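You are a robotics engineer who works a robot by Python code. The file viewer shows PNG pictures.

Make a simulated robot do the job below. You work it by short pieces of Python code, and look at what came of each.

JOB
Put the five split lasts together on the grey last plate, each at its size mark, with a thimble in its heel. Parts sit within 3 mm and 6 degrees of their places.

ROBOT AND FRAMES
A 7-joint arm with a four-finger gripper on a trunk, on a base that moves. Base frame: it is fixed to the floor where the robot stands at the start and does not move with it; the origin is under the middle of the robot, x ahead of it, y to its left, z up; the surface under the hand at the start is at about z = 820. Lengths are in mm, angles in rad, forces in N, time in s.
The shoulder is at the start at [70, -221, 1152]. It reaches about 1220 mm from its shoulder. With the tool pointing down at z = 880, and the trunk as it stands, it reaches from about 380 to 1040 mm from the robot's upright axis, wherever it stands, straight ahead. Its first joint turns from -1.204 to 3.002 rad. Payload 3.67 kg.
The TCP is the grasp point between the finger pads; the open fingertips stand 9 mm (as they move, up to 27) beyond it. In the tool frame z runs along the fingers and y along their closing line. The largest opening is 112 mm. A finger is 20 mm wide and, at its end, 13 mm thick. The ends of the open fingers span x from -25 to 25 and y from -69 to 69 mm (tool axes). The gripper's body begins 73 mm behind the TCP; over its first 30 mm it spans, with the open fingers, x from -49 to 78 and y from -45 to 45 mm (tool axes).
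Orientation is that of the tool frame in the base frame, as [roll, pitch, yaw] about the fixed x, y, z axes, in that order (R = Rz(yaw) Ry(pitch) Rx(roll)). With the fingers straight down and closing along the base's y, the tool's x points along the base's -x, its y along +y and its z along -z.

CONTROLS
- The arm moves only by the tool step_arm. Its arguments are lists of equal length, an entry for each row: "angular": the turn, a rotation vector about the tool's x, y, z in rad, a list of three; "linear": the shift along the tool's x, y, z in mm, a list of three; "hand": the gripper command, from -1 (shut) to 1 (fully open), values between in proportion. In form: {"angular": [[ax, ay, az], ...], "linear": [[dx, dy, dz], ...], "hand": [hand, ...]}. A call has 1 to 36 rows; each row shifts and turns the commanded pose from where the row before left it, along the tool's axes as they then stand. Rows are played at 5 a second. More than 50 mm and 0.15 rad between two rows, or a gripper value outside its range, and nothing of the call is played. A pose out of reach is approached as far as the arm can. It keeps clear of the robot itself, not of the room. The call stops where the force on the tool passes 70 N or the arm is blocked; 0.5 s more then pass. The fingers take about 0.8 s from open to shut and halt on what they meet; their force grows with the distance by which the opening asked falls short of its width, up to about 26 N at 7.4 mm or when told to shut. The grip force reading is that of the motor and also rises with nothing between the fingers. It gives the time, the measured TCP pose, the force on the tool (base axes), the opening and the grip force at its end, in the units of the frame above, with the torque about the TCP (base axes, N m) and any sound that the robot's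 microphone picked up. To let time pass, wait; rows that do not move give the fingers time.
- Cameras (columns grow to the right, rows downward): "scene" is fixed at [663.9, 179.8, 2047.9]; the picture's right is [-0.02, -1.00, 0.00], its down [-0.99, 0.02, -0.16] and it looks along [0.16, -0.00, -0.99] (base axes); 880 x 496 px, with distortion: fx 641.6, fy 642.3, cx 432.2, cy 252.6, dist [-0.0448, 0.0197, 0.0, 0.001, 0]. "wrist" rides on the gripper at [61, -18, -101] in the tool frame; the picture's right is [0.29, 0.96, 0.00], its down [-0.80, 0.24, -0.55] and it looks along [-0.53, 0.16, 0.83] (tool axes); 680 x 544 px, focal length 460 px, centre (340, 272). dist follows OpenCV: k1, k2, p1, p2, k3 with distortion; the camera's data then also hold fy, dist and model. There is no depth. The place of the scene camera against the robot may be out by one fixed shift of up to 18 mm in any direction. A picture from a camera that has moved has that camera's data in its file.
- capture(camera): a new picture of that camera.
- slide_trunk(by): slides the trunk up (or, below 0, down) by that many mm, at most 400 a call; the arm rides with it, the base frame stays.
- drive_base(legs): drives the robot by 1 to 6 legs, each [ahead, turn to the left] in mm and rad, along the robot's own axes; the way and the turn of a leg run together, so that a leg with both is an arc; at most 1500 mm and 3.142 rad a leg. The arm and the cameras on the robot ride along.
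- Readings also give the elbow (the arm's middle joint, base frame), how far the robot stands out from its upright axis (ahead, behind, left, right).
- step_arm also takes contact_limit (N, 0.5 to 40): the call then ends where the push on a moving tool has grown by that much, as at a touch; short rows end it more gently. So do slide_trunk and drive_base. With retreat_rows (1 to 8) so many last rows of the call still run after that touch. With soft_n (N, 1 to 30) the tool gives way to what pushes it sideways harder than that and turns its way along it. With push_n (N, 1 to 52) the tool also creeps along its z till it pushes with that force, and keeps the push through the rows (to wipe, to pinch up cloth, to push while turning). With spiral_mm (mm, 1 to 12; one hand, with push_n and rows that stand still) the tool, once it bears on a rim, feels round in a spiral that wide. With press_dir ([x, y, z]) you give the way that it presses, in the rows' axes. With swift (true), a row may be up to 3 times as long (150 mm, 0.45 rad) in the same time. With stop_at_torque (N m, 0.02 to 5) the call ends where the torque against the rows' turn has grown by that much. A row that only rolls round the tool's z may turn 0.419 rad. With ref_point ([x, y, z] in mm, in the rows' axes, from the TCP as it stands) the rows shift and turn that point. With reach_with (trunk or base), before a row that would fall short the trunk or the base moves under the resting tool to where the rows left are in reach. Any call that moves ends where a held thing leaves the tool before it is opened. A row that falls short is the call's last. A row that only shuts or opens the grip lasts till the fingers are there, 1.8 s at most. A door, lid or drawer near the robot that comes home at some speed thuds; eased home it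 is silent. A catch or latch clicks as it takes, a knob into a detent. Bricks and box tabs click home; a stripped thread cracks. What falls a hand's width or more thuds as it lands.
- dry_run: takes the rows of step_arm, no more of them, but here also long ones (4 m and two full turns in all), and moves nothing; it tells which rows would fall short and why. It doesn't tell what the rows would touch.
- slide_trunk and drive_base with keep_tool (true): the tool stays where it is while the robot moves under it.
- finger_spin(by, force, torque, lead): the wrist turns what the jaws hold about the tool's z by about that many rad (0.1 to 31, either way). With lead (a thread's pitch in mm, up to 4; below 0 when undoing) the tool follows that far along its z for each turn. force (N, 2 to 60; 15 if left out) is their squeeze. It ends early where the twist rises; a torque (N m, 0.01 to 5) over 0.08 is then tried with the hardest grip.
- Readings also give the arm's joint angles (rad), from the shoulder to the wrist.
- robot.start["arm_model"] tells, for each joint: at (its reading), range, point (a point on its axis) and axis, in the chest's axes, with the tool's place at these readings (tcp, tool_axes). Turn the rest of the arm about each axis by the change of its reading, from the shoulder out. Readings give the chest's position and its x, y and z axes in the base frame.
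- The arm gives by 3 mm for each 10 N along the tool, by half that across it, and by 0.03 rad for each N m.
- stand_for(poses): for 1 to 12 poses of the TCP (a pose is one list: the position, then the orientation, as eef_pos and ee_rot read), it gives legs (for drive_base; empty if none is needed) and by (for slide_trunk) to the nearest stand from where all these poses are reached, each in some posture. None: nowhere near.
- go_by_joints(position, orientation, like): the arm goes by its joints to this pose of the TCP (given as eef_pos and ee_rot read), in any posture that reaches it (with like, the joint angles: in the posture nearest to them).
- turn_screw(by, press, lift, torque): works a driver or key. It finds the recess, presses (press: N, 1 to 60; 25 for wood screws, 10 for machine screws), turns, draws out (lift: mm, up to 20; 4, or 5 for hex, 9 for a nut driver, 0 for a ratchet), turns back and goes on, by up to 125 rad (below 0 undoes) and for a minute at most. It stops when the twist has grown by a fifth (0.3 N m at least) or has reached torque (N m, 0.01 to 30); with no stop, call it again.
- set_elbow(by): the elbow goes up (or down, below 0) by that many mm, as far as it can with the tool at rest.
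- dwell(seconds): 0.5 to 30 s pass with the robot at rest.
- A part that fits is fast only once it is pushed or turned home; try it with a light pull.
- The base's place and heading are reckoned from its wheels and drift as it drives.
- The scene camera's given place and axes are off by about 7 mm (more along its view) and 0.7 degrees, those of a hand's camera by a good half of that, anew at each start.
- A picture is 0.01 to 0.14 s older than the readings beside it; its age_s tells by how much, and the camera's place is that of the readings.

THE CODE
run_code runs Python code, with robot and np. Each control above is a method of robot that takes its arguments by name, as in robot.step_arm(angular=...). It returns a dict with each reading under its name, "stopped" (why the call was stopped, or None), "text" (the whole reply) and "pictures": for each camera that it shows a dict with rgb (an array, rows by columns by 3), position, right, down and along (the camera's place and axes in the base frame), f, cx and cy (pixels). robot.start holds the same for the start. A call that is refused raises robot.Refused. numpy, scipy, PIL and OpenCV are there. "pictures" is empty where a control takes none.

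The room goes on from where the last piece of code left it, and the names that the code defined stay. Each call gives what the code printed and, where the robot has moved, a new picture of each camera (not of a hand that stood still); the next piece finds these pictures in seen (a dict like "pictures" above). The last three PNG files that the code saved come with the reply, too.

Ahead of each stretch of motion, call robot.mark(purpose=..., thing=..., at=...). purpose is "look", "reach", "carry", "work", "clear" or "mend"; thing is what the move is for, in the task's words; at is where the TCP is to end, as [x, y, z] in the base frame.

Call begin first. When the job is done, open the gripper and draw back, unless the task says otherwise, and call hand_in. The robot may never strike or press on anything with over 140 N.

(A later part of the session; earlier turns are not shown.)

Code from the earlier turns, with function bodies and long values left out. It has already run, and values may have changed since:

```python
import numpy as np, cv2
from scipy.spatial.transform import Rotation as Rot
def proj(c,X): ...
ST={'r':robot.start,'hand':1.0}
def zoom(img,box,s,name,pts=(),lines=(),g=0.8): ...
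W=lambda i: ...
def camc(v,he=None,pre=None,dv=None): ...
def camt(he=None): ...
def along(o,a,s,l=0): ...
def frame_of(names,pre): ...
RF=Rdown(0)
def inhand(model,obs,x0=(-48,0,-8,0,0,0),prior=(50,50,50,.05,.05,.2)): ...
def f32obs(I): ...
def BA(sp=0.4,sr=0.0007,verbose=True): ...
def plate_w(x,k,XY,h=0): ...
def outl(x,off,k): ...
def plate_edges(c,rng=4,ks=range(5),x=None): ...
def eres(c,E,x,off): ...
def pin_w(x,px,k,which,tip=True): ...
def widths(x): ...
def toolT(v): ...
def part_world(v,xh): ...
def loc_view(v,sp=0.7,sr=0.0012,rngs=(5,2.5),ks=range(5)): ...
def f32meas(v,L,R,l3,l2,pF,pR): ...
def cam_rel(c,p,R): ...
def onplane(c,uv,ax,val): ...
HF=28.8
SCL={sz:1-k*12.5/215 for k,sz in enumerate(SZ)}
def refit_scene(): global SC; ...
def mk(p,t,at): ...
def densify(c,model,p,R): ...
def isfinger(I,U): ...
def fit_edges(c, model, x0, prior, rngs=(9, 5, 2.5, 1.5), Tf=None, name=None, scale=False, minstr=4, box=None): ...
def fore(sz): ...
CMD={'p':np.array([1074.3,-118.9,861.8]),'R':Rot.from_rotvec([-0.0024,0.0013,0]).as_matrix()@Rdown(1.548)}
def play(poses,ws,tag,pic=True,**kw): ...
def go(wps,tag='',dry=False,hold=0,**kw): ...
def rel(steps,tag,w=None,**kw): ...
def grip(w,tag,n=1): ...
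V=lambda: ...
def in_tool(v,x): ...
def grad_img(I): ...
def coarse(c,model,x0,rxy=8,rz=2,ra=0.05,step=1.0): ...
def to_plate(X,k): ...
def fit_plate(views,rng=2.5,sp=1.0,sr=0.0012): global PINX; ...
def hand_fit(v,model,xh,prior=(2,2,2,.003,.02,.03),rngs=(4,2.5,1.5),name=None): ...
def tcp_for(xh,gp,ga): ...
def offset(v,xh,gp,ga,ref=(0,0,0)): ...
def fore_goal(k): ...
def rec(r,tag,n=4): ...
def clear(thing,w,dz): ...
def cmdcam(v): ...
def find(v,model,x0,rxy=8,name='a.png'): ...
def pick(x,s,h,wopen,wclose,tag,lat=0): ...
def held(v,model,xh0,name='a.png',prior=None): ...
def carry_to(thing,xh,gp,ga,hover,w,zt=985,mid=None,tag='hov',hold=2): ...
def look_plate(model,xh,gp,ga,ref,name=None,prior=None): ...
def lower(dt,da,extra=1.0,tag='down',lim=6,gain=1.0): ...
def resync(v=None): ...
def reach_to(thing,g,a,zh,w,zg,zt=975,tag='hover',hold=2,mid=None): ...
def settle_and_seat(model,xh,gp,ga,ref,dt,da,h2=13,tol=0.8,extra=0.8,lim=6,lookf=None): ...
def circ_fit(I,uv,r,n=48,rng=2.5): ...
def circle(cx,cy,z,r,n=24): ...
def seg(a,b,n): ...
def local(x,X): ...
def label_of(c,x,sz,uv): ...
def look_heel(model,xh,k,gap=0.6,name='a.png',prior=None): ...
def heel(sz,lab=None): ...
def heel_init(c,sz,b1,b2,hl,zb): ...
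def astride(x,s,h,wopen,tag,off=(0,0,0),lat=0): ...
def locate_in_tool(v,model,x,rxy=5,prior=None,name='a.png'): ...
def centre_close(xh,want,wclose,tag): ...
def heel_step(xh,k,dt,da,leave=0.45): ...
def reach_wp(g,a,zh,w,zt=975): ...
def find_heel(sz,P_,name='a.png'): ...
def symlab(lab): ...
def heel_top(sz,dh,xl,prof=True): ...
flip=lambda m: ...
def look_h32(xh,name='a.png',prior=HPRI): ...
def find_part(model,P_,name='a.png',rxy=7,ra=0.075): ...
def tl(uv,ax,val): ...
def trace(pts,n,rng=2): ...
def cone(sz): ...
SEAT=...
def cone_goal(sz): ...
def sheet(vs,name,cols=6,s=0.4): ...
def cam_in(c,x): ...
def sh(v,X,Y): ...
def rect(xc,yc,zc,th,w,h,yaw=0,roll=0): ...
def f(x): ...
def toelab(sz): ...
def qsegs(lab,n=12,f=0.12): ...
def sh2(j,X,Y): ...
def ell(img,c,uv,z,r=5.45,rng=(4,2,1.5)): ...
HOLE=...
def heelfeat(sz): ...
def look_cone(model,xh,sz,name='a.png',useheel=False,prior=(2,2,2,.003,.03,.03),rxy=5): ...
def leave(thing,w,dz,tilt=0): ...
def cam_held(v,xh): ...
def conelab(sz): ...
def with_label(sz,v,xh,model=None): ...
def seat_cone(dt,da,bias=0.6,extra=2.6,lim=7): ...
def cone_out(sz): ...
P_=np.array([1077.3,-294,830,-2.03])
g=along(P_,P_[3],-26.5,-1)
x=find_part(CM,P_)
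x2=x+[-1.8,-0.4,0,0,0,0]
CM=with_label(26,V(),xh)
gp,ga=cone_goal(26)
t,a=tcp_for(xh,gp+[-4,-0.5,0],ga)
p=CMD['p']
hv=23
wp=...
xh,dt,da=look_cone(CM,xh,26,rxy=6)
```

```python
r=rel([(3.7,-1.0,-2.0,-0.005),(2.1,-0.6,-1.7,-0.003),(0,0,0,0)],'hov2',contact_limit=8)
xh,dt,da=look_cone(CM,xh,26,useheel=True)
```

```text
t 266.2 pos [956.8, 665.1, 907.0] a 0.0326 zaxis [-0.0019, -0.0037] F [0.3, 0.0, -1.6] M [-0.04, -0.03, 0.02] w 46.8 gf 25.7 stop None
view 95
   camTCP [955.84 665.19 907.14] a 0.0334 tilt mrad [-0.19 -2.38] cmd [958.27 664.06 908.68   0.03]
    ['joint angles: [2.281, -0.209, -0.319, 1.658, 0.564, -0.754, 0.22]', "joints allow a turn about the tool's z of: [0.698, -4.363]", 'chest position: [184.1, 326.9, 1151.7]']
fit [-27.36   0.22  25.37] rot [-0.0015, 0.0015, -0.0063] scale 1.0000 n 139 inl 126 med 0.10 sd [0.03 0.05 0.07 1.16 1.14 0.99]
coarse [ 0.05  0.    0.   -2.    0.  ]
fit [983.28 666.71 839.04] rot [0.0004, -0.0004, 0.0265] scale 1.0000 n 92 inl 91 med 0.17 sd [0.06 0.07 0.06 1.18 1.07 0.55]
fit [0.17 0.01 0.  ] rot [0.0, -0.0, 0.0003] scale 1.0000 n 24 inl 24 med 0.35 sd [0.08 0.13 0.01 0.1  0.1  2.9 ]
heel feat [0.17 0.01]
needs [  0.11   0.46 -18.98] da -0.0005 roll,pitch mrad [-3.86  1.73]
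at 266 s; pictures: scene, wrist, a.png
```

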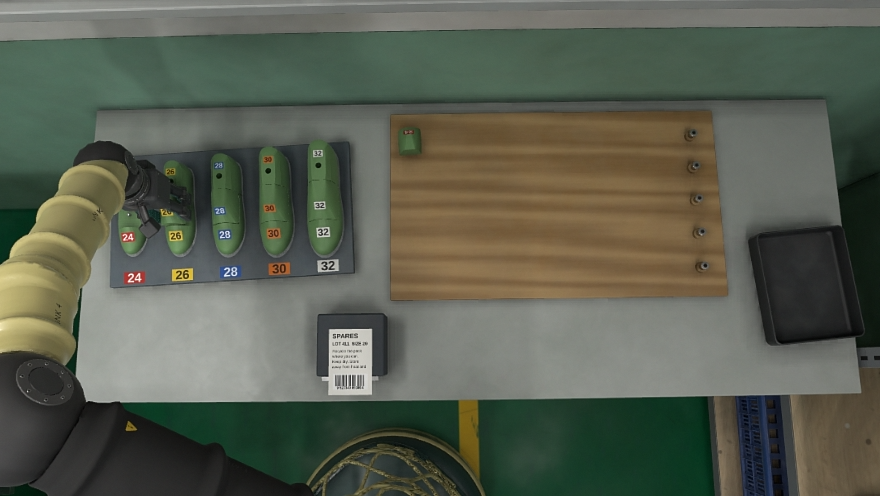

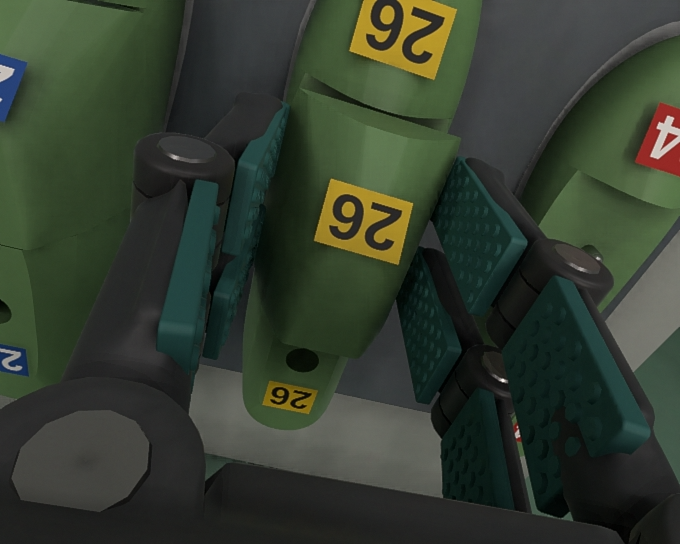

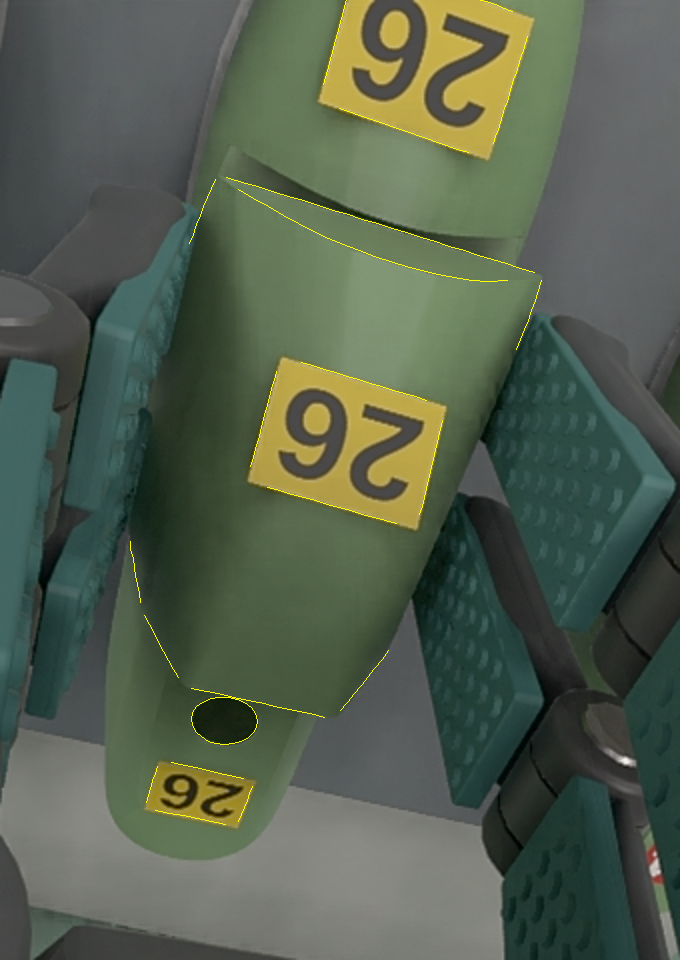

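```python
r=seat_cone(dt*[1,0.3,1],da,bias=0.3,extra=3.0)
xh,dt,da=look_cone(CM,xh,26,useheel=True)
```

```text
t 268.4 pos [957.1, 665.2, 887.5] a 0.0326 zaxis [-0.0019, -0.0027] F [-0.2, 0.1, 0.4] M [0.06, 0.04, -0.02] w 46.8 gf 25.9 stop None
view 96
   camTCP [956.71 665.9  888.63] a 0.0326 tilt mrad [-2.6  -0.75] cmd [958.69 664.2  886.7    0.03]
    ['joint angles: [2.255, -0.201, -0.312, 1.653, 0.567, -0.726, 0.216]', "joints allow a turn about the tool's z of: [0.873, -4.363]", 'chest position: [184.1, 326.9, 1151.8]']
fit [-27.5   -0.17  24.82] rot [-0.0029, -0.0077, -0.0137] scale 1.0000 n 122 inl 105 med 0.15 sd [0.05 0.05 0.07 1.18 1.44 1.12]
coarse [ 0.05 -1.    0.    0.    0.  ]
fit [983.11 667.36 840.09] rot [0.0006, 0.0004, 0.0251] scale 1.0000 n 93 inl 93 med 0.17 sd [0.05 0.07 0.05 1.17 0.98 0.52]
fit [ 0.1  -0.01  0.  ] rot [0.0, -0.0, 0.0003] scale 1.0000 n 24 inl 24 med 0.25 sd [0.07 0.13 0.01 0.1  0.1  2.88]
heel feat [ 0.1  -0.01]
needs [-1.02  0.59  0.26] da 0.0063 roll,pitch mrad [-3.54 -5.12]
at 268 s; pictures: scene, wrist, a.png
```

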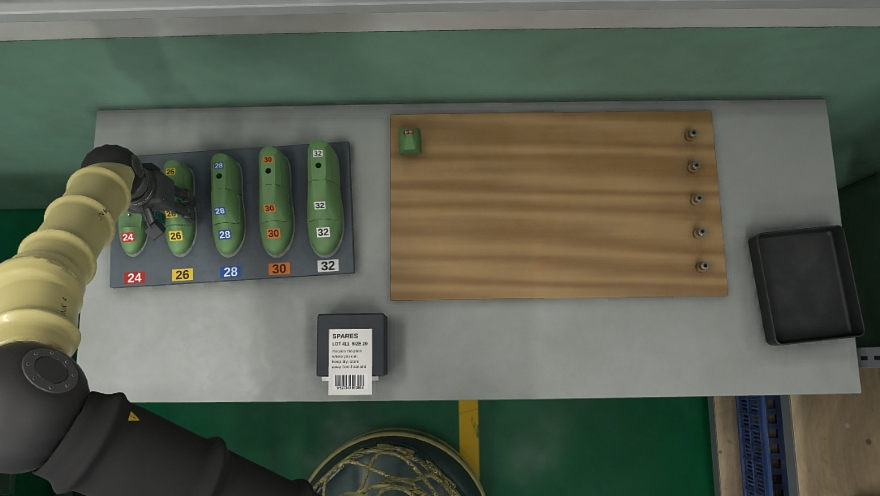

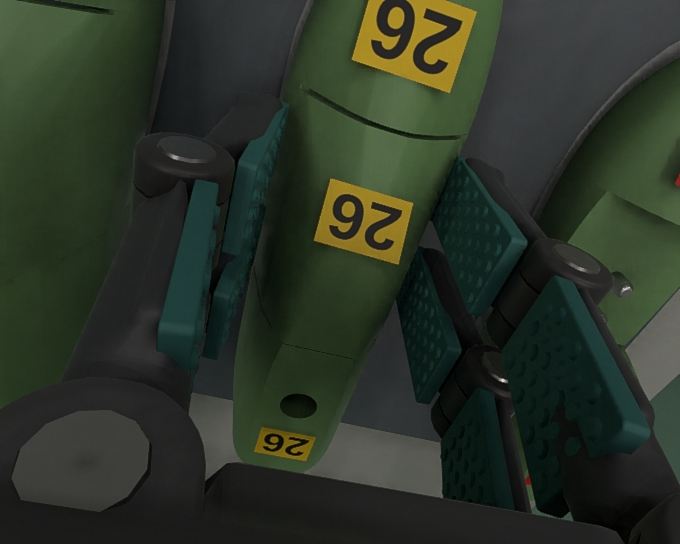

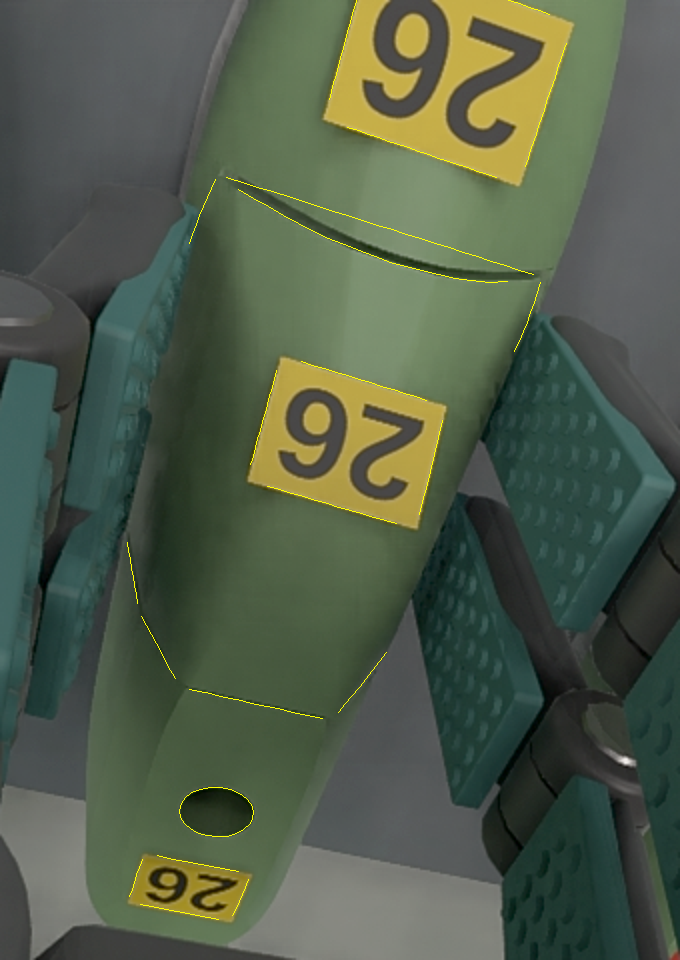

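```python
r=leave('instep block of last 26',60,44)
def cone_rev(sz):
    s=SCL[sz]; C_=cone(sz); mir=lambda l:l*[1,-1,1]+[0,-0.7*s,0]
    return flip([seg((0,-26*s,0),(0,25.5*s,0),22),C_[4],C_[5],C_[6],C_[7],mir(C_[7])[:6],C_[1][4:15]])
P_=np.array([1062.2,220.4,830,3.1826-np.pi]); g=along(P_,P_[3],24)
mk('reach','instep block of last 24',(*g,857)); p=CMD['p']
wp=[(p[0]+3,p[1]-12,958,0.03,58),(1030,380,962,0.04,58),(g[0]-8,g[1]+14,925,0.04,58),(g[0]-2,g[1],912,0.04,58),(g[0]-2,g[1],900,0.04,58)]
r=go(wp,'c24 hover',blend=45,acc=13,hold=2)
CM=cone_rev(24); x=find_part(CM,P_)
```

```text
t 269.7 pos [957.2, 664.4, 930.5] a 0.0326 zaxis [-0.0019, -0.0027] F [-0.4, -0.5, -0.1] M [0.01, 0.01, -0.01] w 60.5 gf 0.2 stop None
    ['joint angles: [2.307, -0.216, -0.333, 1.658, 0.564, -0.784, 0.216]', "joints allow a turn about the tool's z of: [0.698, -4.363]", 'chest position: [184.1, 327.2, 1151.9]']
t 273.1 pos [1086.4, 222.7, 897.0] a 0.0416 zaxis [0.0009, 0.0026] F [0.2, 0.3, -0.1] M [-0.01, 0.0, 0.0] w 58.5 gf 0.0 stop None
view 98
   camTCP [1084.54  222.64  897.26] a 0.0413 tilt mrad [-1.51  2.31] cmd [1084.18  221.38  900.      0.04]
    ['mean force: [0.38, 0.4, -0.19]', 'joint angles: [2.409, 0.379, -0.653, 1.744, 0.325, -0.634, -0.281]', "joints allow a turn about the tool's z of: [3.84, -3.84]", 'chest position: [184.3, 326.6, 1152.0]']
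coarse [ 0.06  0.    1.   -1.    0.  ]
fit [1061.86  221.12  831.01] rot [-0.0, 0.0009, 0.0424] scale 1.0000 n 77 inl 70 med 0.19 sd [0.07 0.08 0.23 0.5  1.1  2.3 ]
at 273 s; pictures: scene, wrist, a.png
```

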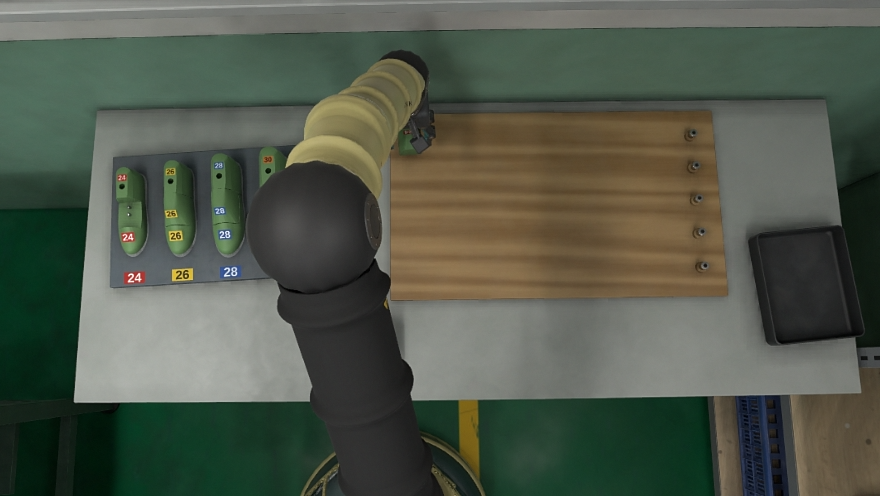

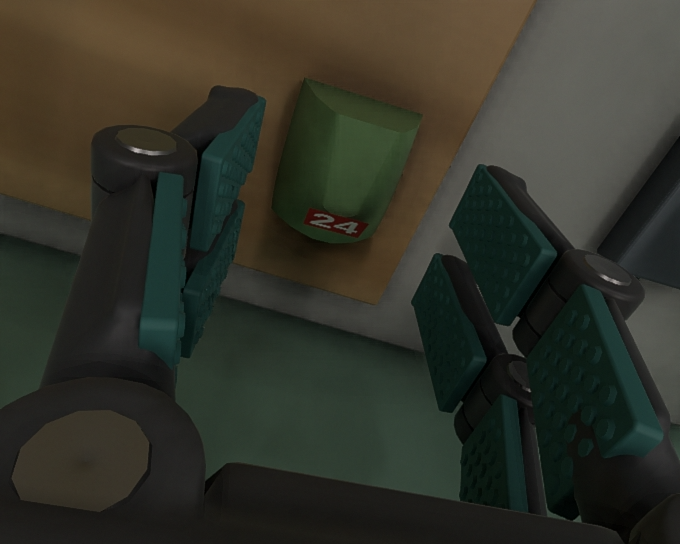

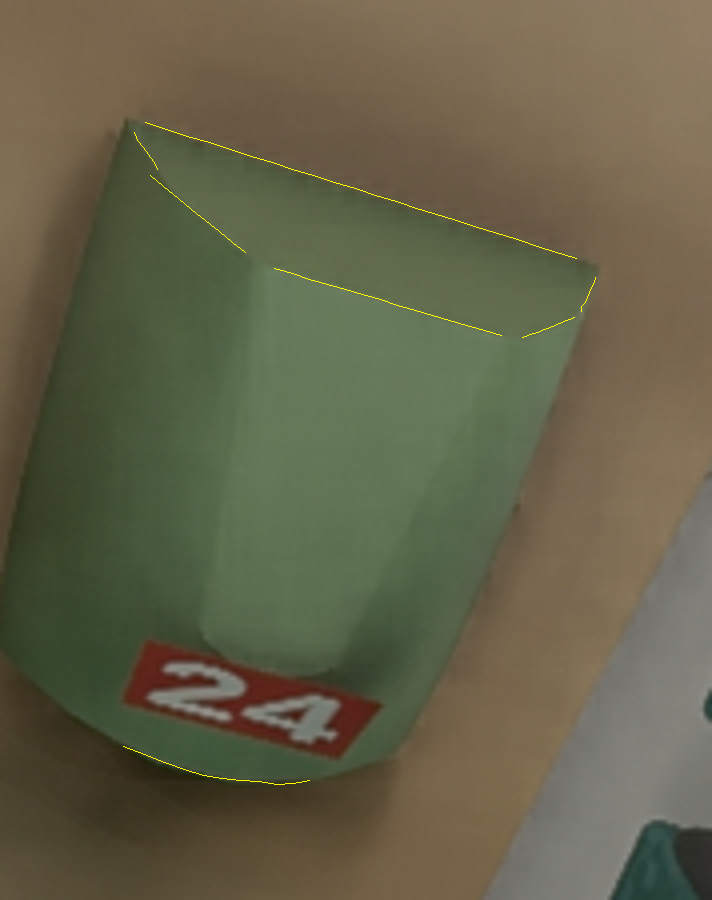

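```python
x2=x+[0,-0.6,0,0,0,0]
r=pick(x2,25.5,28.0,58,29,'c24 closed')
s=SCL[24]; CM=cone_rev(24)[:6]+flip([cone(24)[1]]+qsegs(conelab(24),10))
xh=held(V(),CM,np.array([25.5,0,26.5,0,0,0]),prior=(2,2,2,.002,.004,.03))
```

```text
t 274.7 pos [1088.2, 221.6, 859.1] a 0.0486 zaxis [-0.0021, 0.0015] F [-0.8, 0.0, 1.7] M [-0.05, 0.03, -0.02] w 42.1 gf 25.7 stop None
view 99
   camTCP [1087.83  223.41  858.33] a 0.0502 tilt mrad [-1.72  1.73] cmd [1087.33  221.6   859.01    0.04]
    ['mean force: [-0.09, 0.37, 0.57]', 'joint angles: [2.351, 0.408, -0.623, 1.728, 0.347, -0.59, -0.307]', "joints allow a turn about the tool's z of: [3.84, -3.84]", 'chest position: [184.5, 326.5, 1152.2]']
coarse [0.06 0.   0.   0.   0.  ]
fit [24.98  0.13 27.36] rot [-0.002, -0.0011, -0.0078] scale 1.0000 n 122 inl 85 med 0.42 sd [0.05 0.05 0.11 1.61 0.97 1.15]
at 275 s; pictures: scene, wrist, a.png
```

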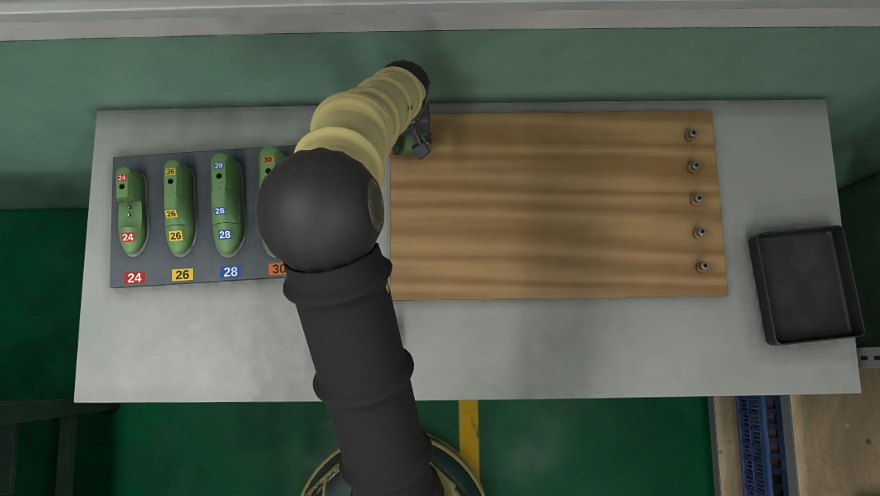

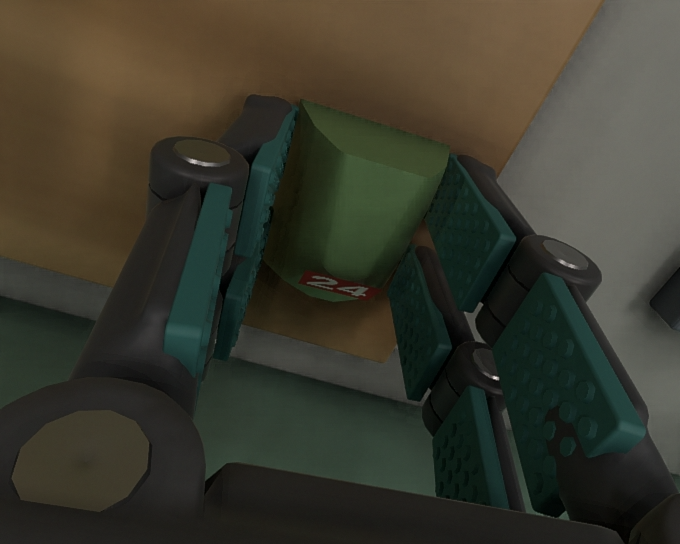

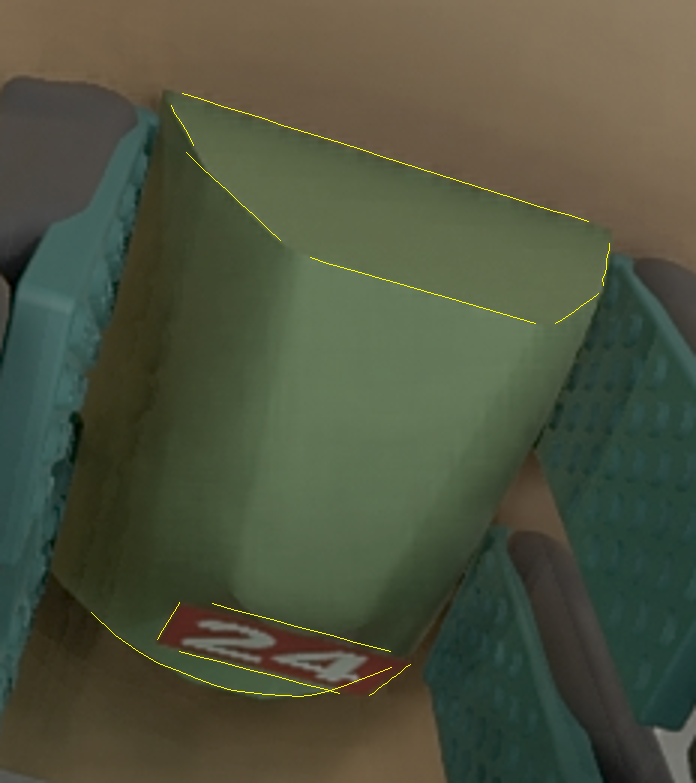

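```python
ql=qsegs(conelab(24),8); CM=cone_rev(24)[:6]+flip([cone(24)[1][7:],ql[1],ql[3]])
xh=hand_fit(V(),CM,xh,(2,2,2,.002,.003,.03),name='b.png')
gp,ga=cone_goal(24); t,a=tcp_for(xh,gp+[-3.5,-0.5,0],ga+np.pi); print(t,a); p=CMD['p']; hv=22; a0=ST['a']
wp=[(p[0]-2,p[1]+2,905,a0,29),(1055,300,962,0.5,29),(990,560,972,2.0,29),(t[0],t[1]-10,952,a-0.04,29),(t[0],t[1],t[2]+hv+14,a,29),(t[0],t[1],t[2]+hv,a,29)]
go(wp,dry=True,blend=45,acc=13)
```

```text
fit [25.01  0.09 27.19] rot [-0.0019, -0.0022, -0.0077] scale 1.0000 n 92 inl 77 med 0.26 sd [0.05 0.05 0.13 1.69 0.98 1.2 ]
[952.01 759.2  889.59] 3.189296959920787
27 every row is in reach
at 275 s; pictures: scene, wrist, b.png
```

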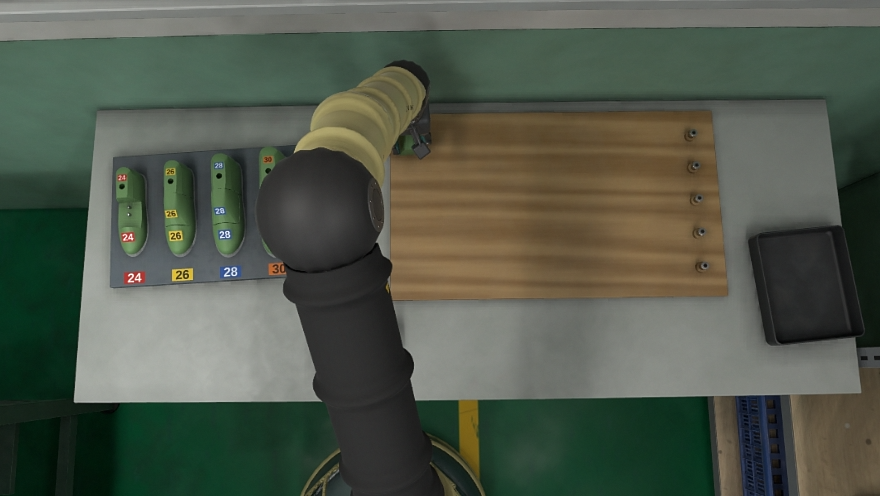

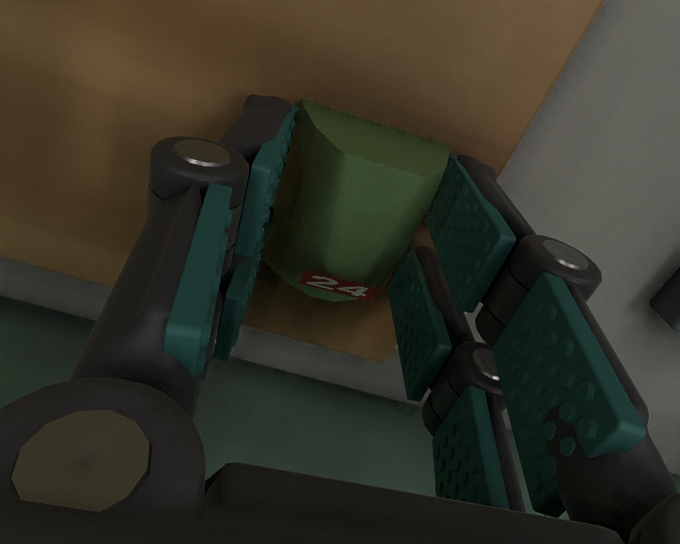

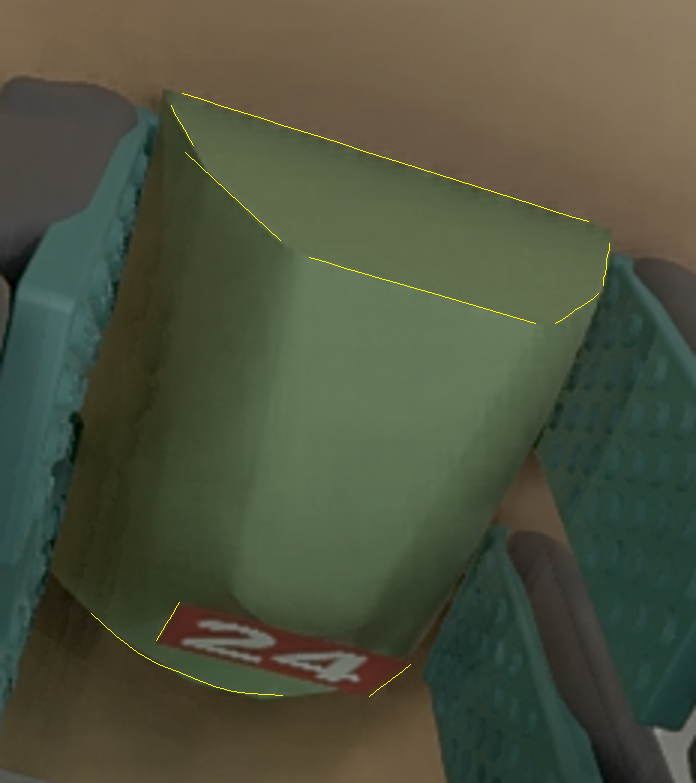

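```python
mk('carry','instep block of last 24',t)
r=go(wp,'c24 hov',blend=45,acc=13,hold=2)
v=V(); c=camc(v); cp=cam_in(c,np.r_[SEAT[24][:2],840.3,0,0,SEAT[24][2]]); s=SCL[24]
HT=[seg((0.77,-8.5,72*s),(0.77,8.5,72*s),14)]+[cone(24)[i]+[0.77,0.2,HF*s] for i in (5,6)]
zoom(c['rgb'],(190,0,530,420),3,'a.png',lines=[proj(cp,l) for l in heelfeat(24)[:1]+HT+qsegs(toelab(24))],g=0.6)
```

```text
t 280.6 pos [950.9, 759.2, 910.4] a -3.0946 zaxis [-0.0022, 0.0045] F [-1.0, -0.7, -0.1] M [-0.01, -0.02, 0.01] w 42.1 gf 25.5 stop None
view 100
   camTCP [950.34 758.84 909.45] a -3.0931 tilt mrad [-2.17  3.7 ] cmd [952.01 759.2  911.59  -3.09]
    ['mean force: [0.07, 0.27, -0.77]', 'joint angles: [2.208, 0.243, 0.332, 1.485, -0.555, -0.845, -2.044]', "joints allow a turn about the tool's z of: [3.84, -1.222]", 'chest position: [184.3, 326.9, 1152.1]']
at 281 s; pictures: scene, wrist, a.png
```

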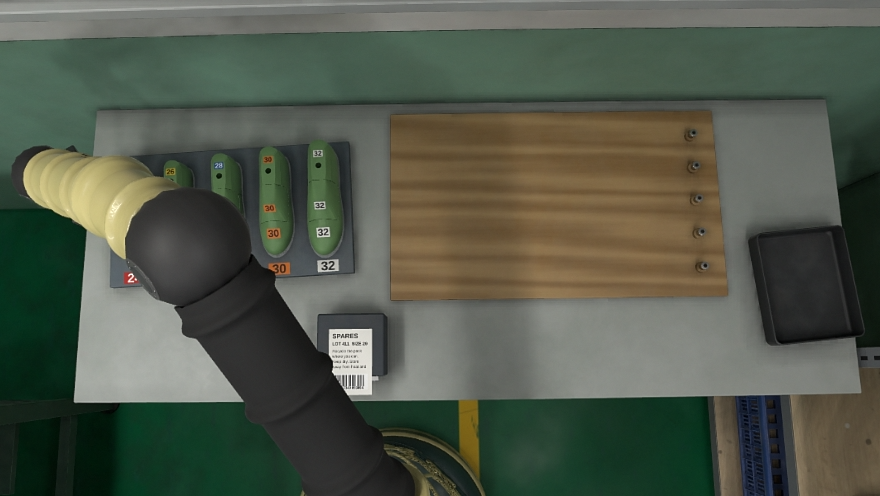

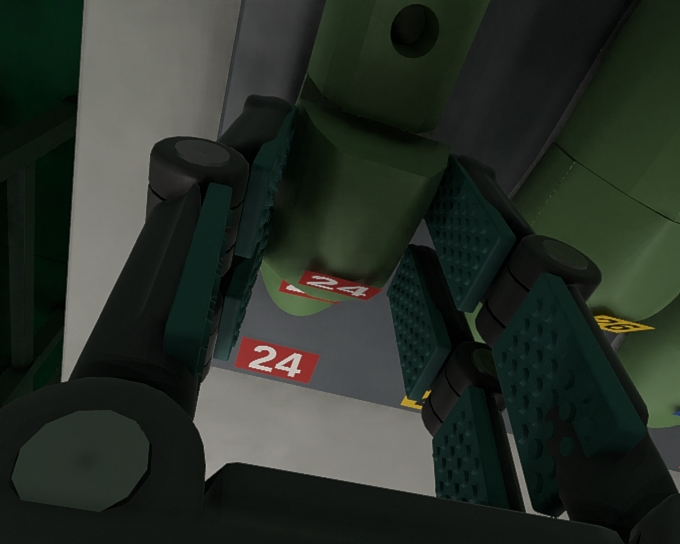

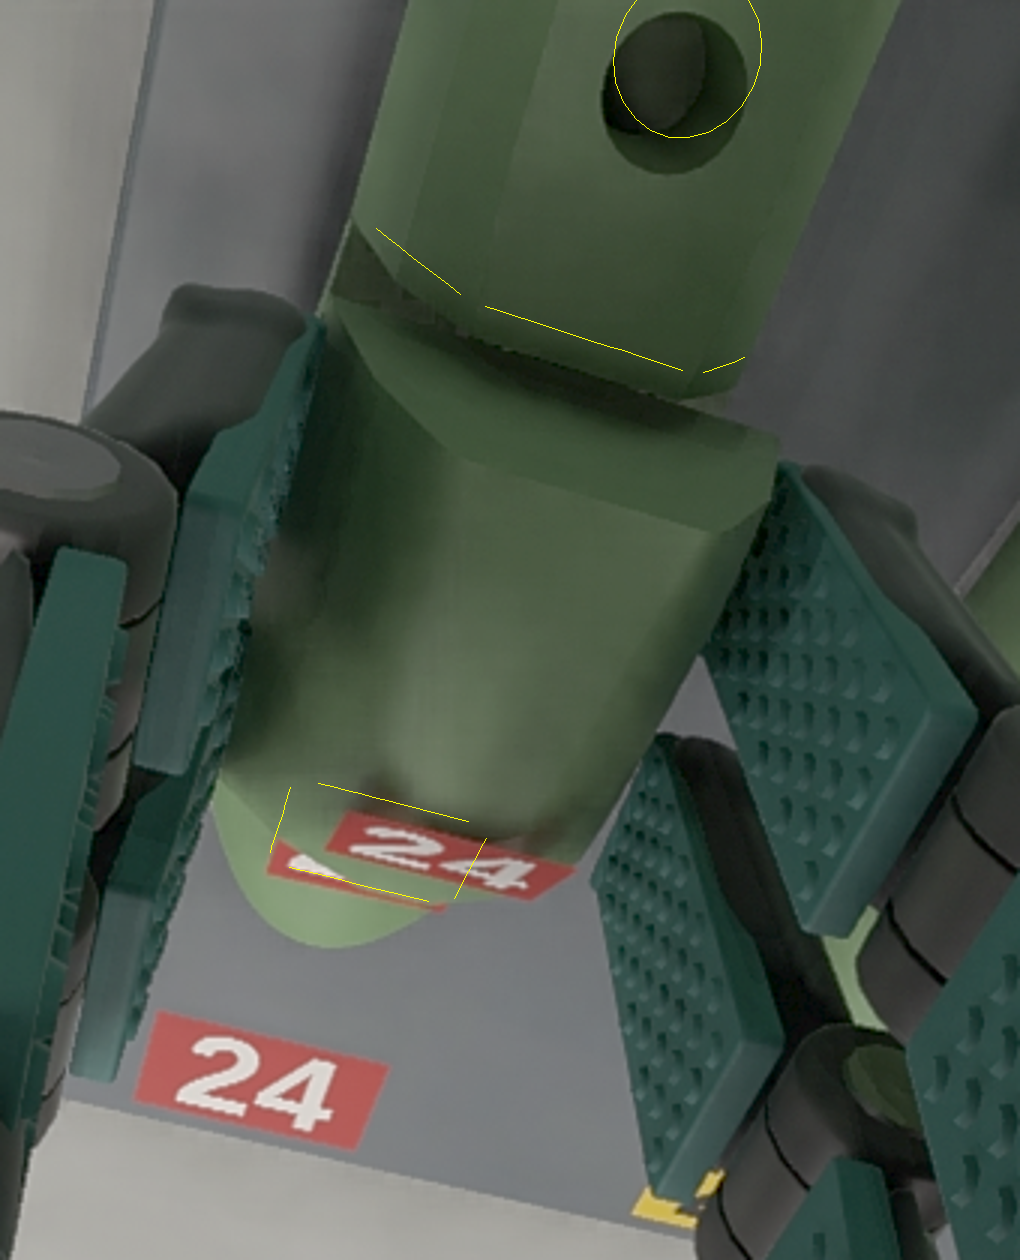

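```python
def look_rev(model,xh,sz=24,name='a.png',toe=(0,),d0=(-2.2,0,0)):
    v=V(); c=camc(v); xh=hand_fit(v,model,xh,(1,1,.3,.002,.01,.01),rngs=(2.5,1.5))
    x0=np.r_[SEAT[sz][:2],840.3,0,0,SEAT[sz][2]]; x0[:3]+=d0; q=qsegs(toelab(sz),16,0.05)
    m=[circle(*HOLE[sz][:2],72*SCL[sz],5.4,40)]+HT+[q[i] for i in toe]
    x=coarse(c,m,x0,rxy=3,rz=2,ra=0,step=0.5); x=fit_edges(c,m,x,[3,3,1.5,.002,.002,.003],rngs=(2.5,1.5,1.5),minstr=3); cp=cam_in(c,x)
    g=np.r_[x[:2],x[2]+HF*SCL[sz]]; dt,da=offset(v,xh,g,x[5]+np.pi,(30*SCL[sz],0,0))
    Rh=RF.T@Rot.from_rotvec(xh[3:]).as_matrix()
    zoom(c['rgb'],(230,0,490,340),3,name,lines=[proj(cp,l) for l in m]+[proj(camt(),l@Rh.T+xh[:3]) for l in model],g=0.6)
    return xh,dt,da
xh0=xh.copy(); xh,dt,da=look_rev(CM[1:],xh0)
```

```text
fit [25.06  0.07 27.14] rot [-0.0018, -0.0013, -0.0079] scale 1.0000 n 70 inl 54 med 0.38 sd [0.12 0.07 0.2  1.77 1.98 1.4 ]
coarse [ 0.06 -0.5  -0.5  -1.    0.  ]
fit [978.08 760.5  839.41] rot [-0.0007, -0.0051, 0.0415] scale 1.0000 n 81 inl 70 med 0.20 sd [0.09 0.13 0.17 1.89 1.25 2.64]
needs [  2.76   0.39 -20.83] da 0.0009 roll,pitch mrad [-5.57 -3.31]
at 281 s; pictures: a.png
```

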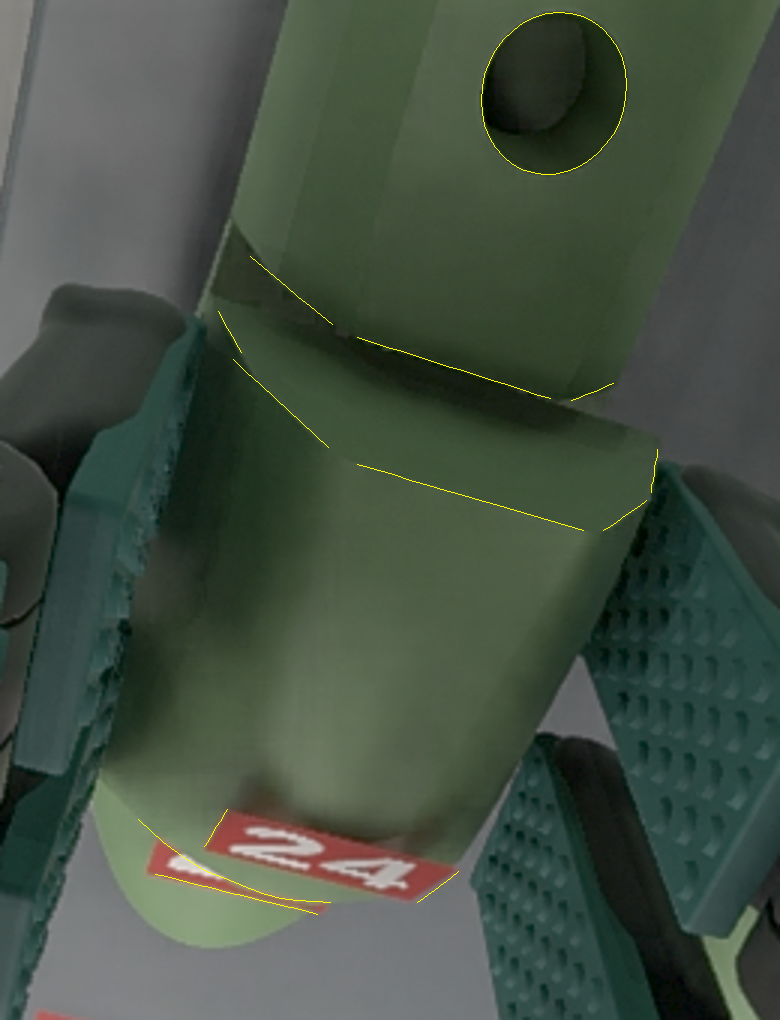

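```python
r=rel([(1.9,0.2,-1.8,0),(1.1,0.1,-1.5,0),(0,0,0,0)],'hov2',contact_limit=8)
xh,dt,da=look_rev(CM[1:],xh0)
```

```text
t 281.4 pos [953.6, 759.7, 906.1] a -3.0946 zaxis [-0.0032, 0.0044] F [-0.5, -0.9, -0.8] M [-0.01, 0.03, 0.01] w 42.1 gf 25.5 stop None
view 101
   camTCP [953.62 758.85 907.42] a -3.0927 tilt mrad [-1.43  3.03] cmd [955.01 759.5  908.29  -3.09]
    ['joint angles: [2.199, 0.244, 0.333, 1.475, -0.555, -0.846, -2.049]', "joints allow a turn about the tool's z of: [3.84, -1.222]", 'chest position: [184.1, 326.8, 1152.1]']
fit [24.98  0.08 27.13] rot [-0.0015, -0.004, -0.0088] scale 1.0000 n 71 inl 55 med 0.35 sd [0.12 0.07 0.2  1.77 1.95 1.39]
coarse [ 0.06 -0.5  -1.5  -1.    0.  ]
fit [978.62 759.81 841.23] rot [-0.0004, -0.0066, 0.043] scale 1.0000 n 86 inl 75 med 0.19 sd [0.08 0.13 0.15 1.88 1.16 2.56]
needs [  0.09  -0.33 -17.05] da 0.0029 roll,pitch mrad [-4.6  -5.28]
at 281 s; pictures: scene, wrist, a.png
```

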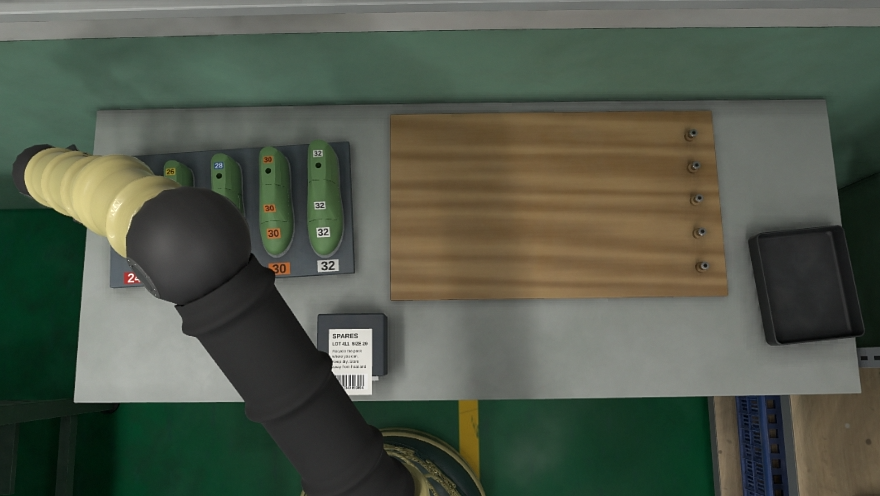

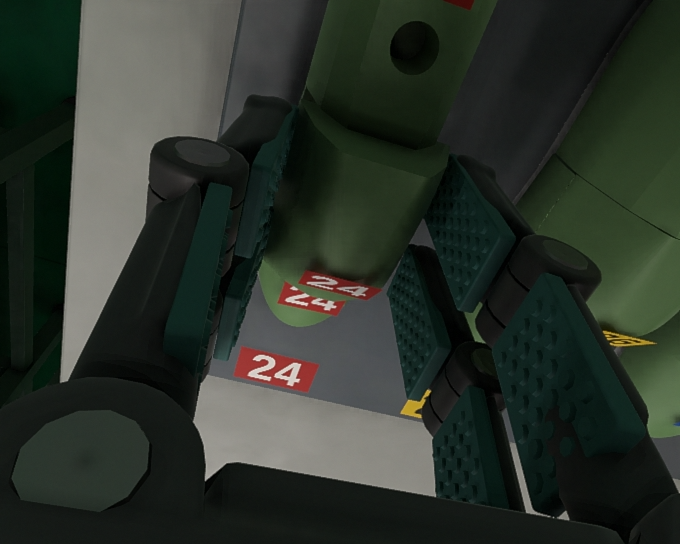

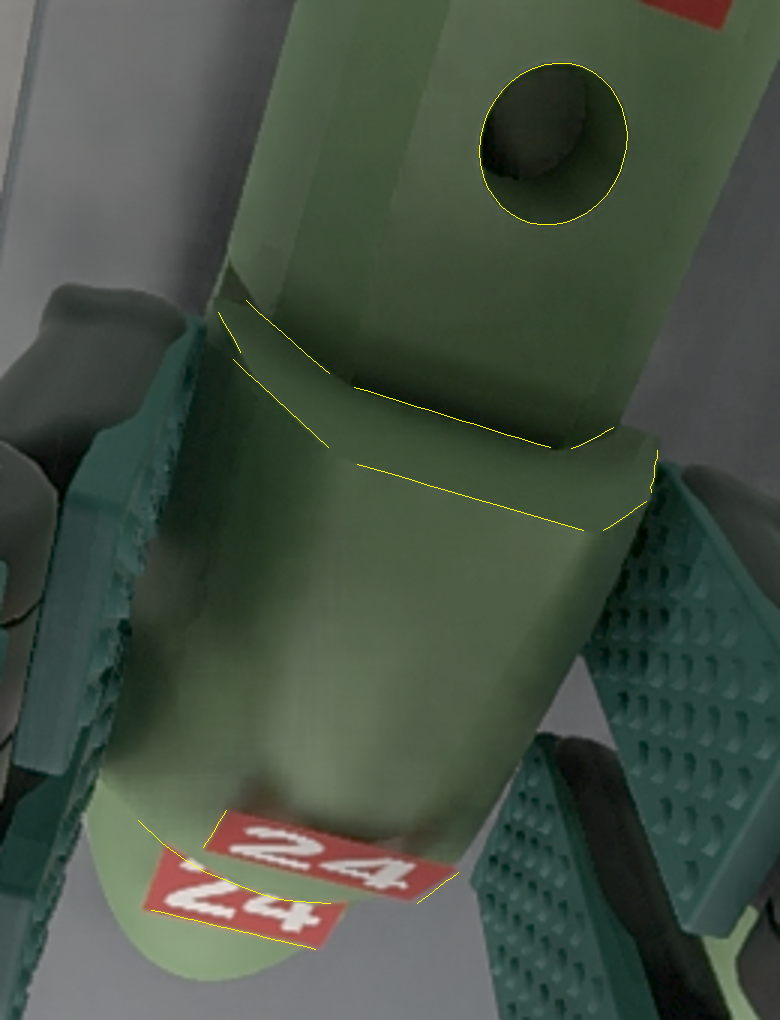

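```python
r=seat_cone(dt,da,bias=0.4,extra=3.0)
xh,dt,da=look_rev(CM[1:],xh0,toe=(0,1,3))
```

```text
t 283.5 pos [953.8, 759.2, 889.2] a -3.0866 zaxis [0.0019, 0.0017] F [-2.2, 1.2, 5.3] M [-0.02, 0.05, 0.05] w 42.1 gf 26.0 stop None
view 102
   camTCP [954.2  759.13 888.01] a -3.0843 tilt mrad [2.48 1.92] cmd [955.5  759.16 888.24  -3.09]
    ['joint angles: [2.176, 0.239, 0.328, 1.475, -0.564, -0.822, -2.049]', "joints allow a turn about the tool's z of: [4.014, -1.222]", 'chest position: [183.9, 326.8, 1152.2]']
fit [25.07  0.49 27.37] rot [-0.0014, -0.0006, -0.0174] scale 1.0000 n 67 inl 40 med 0.44 sd [0.14 0.08 0.24 1.85 2.26 1.55]
coarse [ 0.06  1.   -0.5  -1.    0.  ]
fit [979.61 760.51 839.48] rot [0.0015, -0.0073, 0.0439] scale 1.0000 n 118 inl 90 med 0.38 sd [0.07 0.09 0.11 1.77 0.99 0.71]
needs [0.29 0.29 0.92] da 0.0040 roll,pitch mrad [-3.26  1.98]
at 284 s; pictures: scene, wrist, a.png
```

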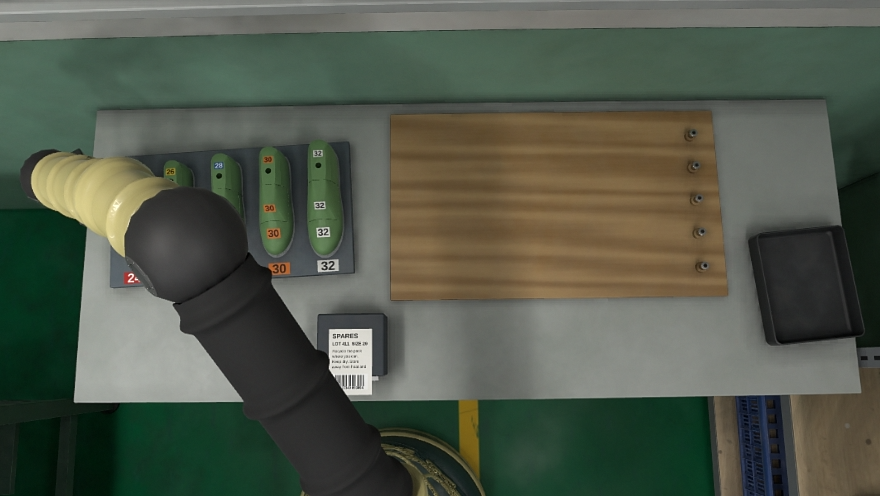

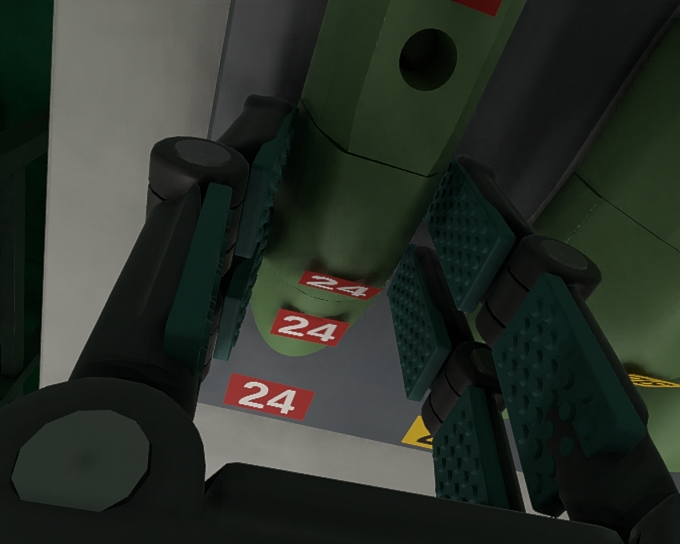

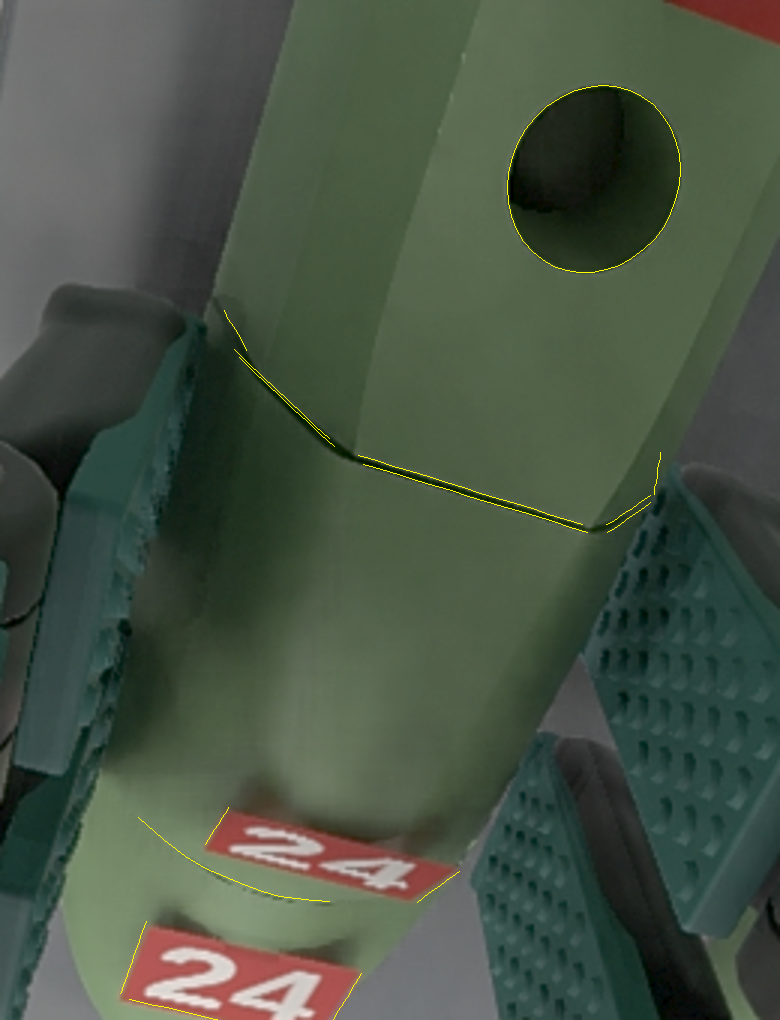

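```python
zoom(W(92)['rgb'],(305,255,385,345),10,'a.png',g=0.6); zoom(W(93)['rgb'],(305,335,395,430),10,'b.png',g=0.55); zoom(W(46)['rgb'],(240,325,410,440),6,'c.png',g=0.7)
```

```text
at 284 s; pictures: a.png, b.png, c.png
```

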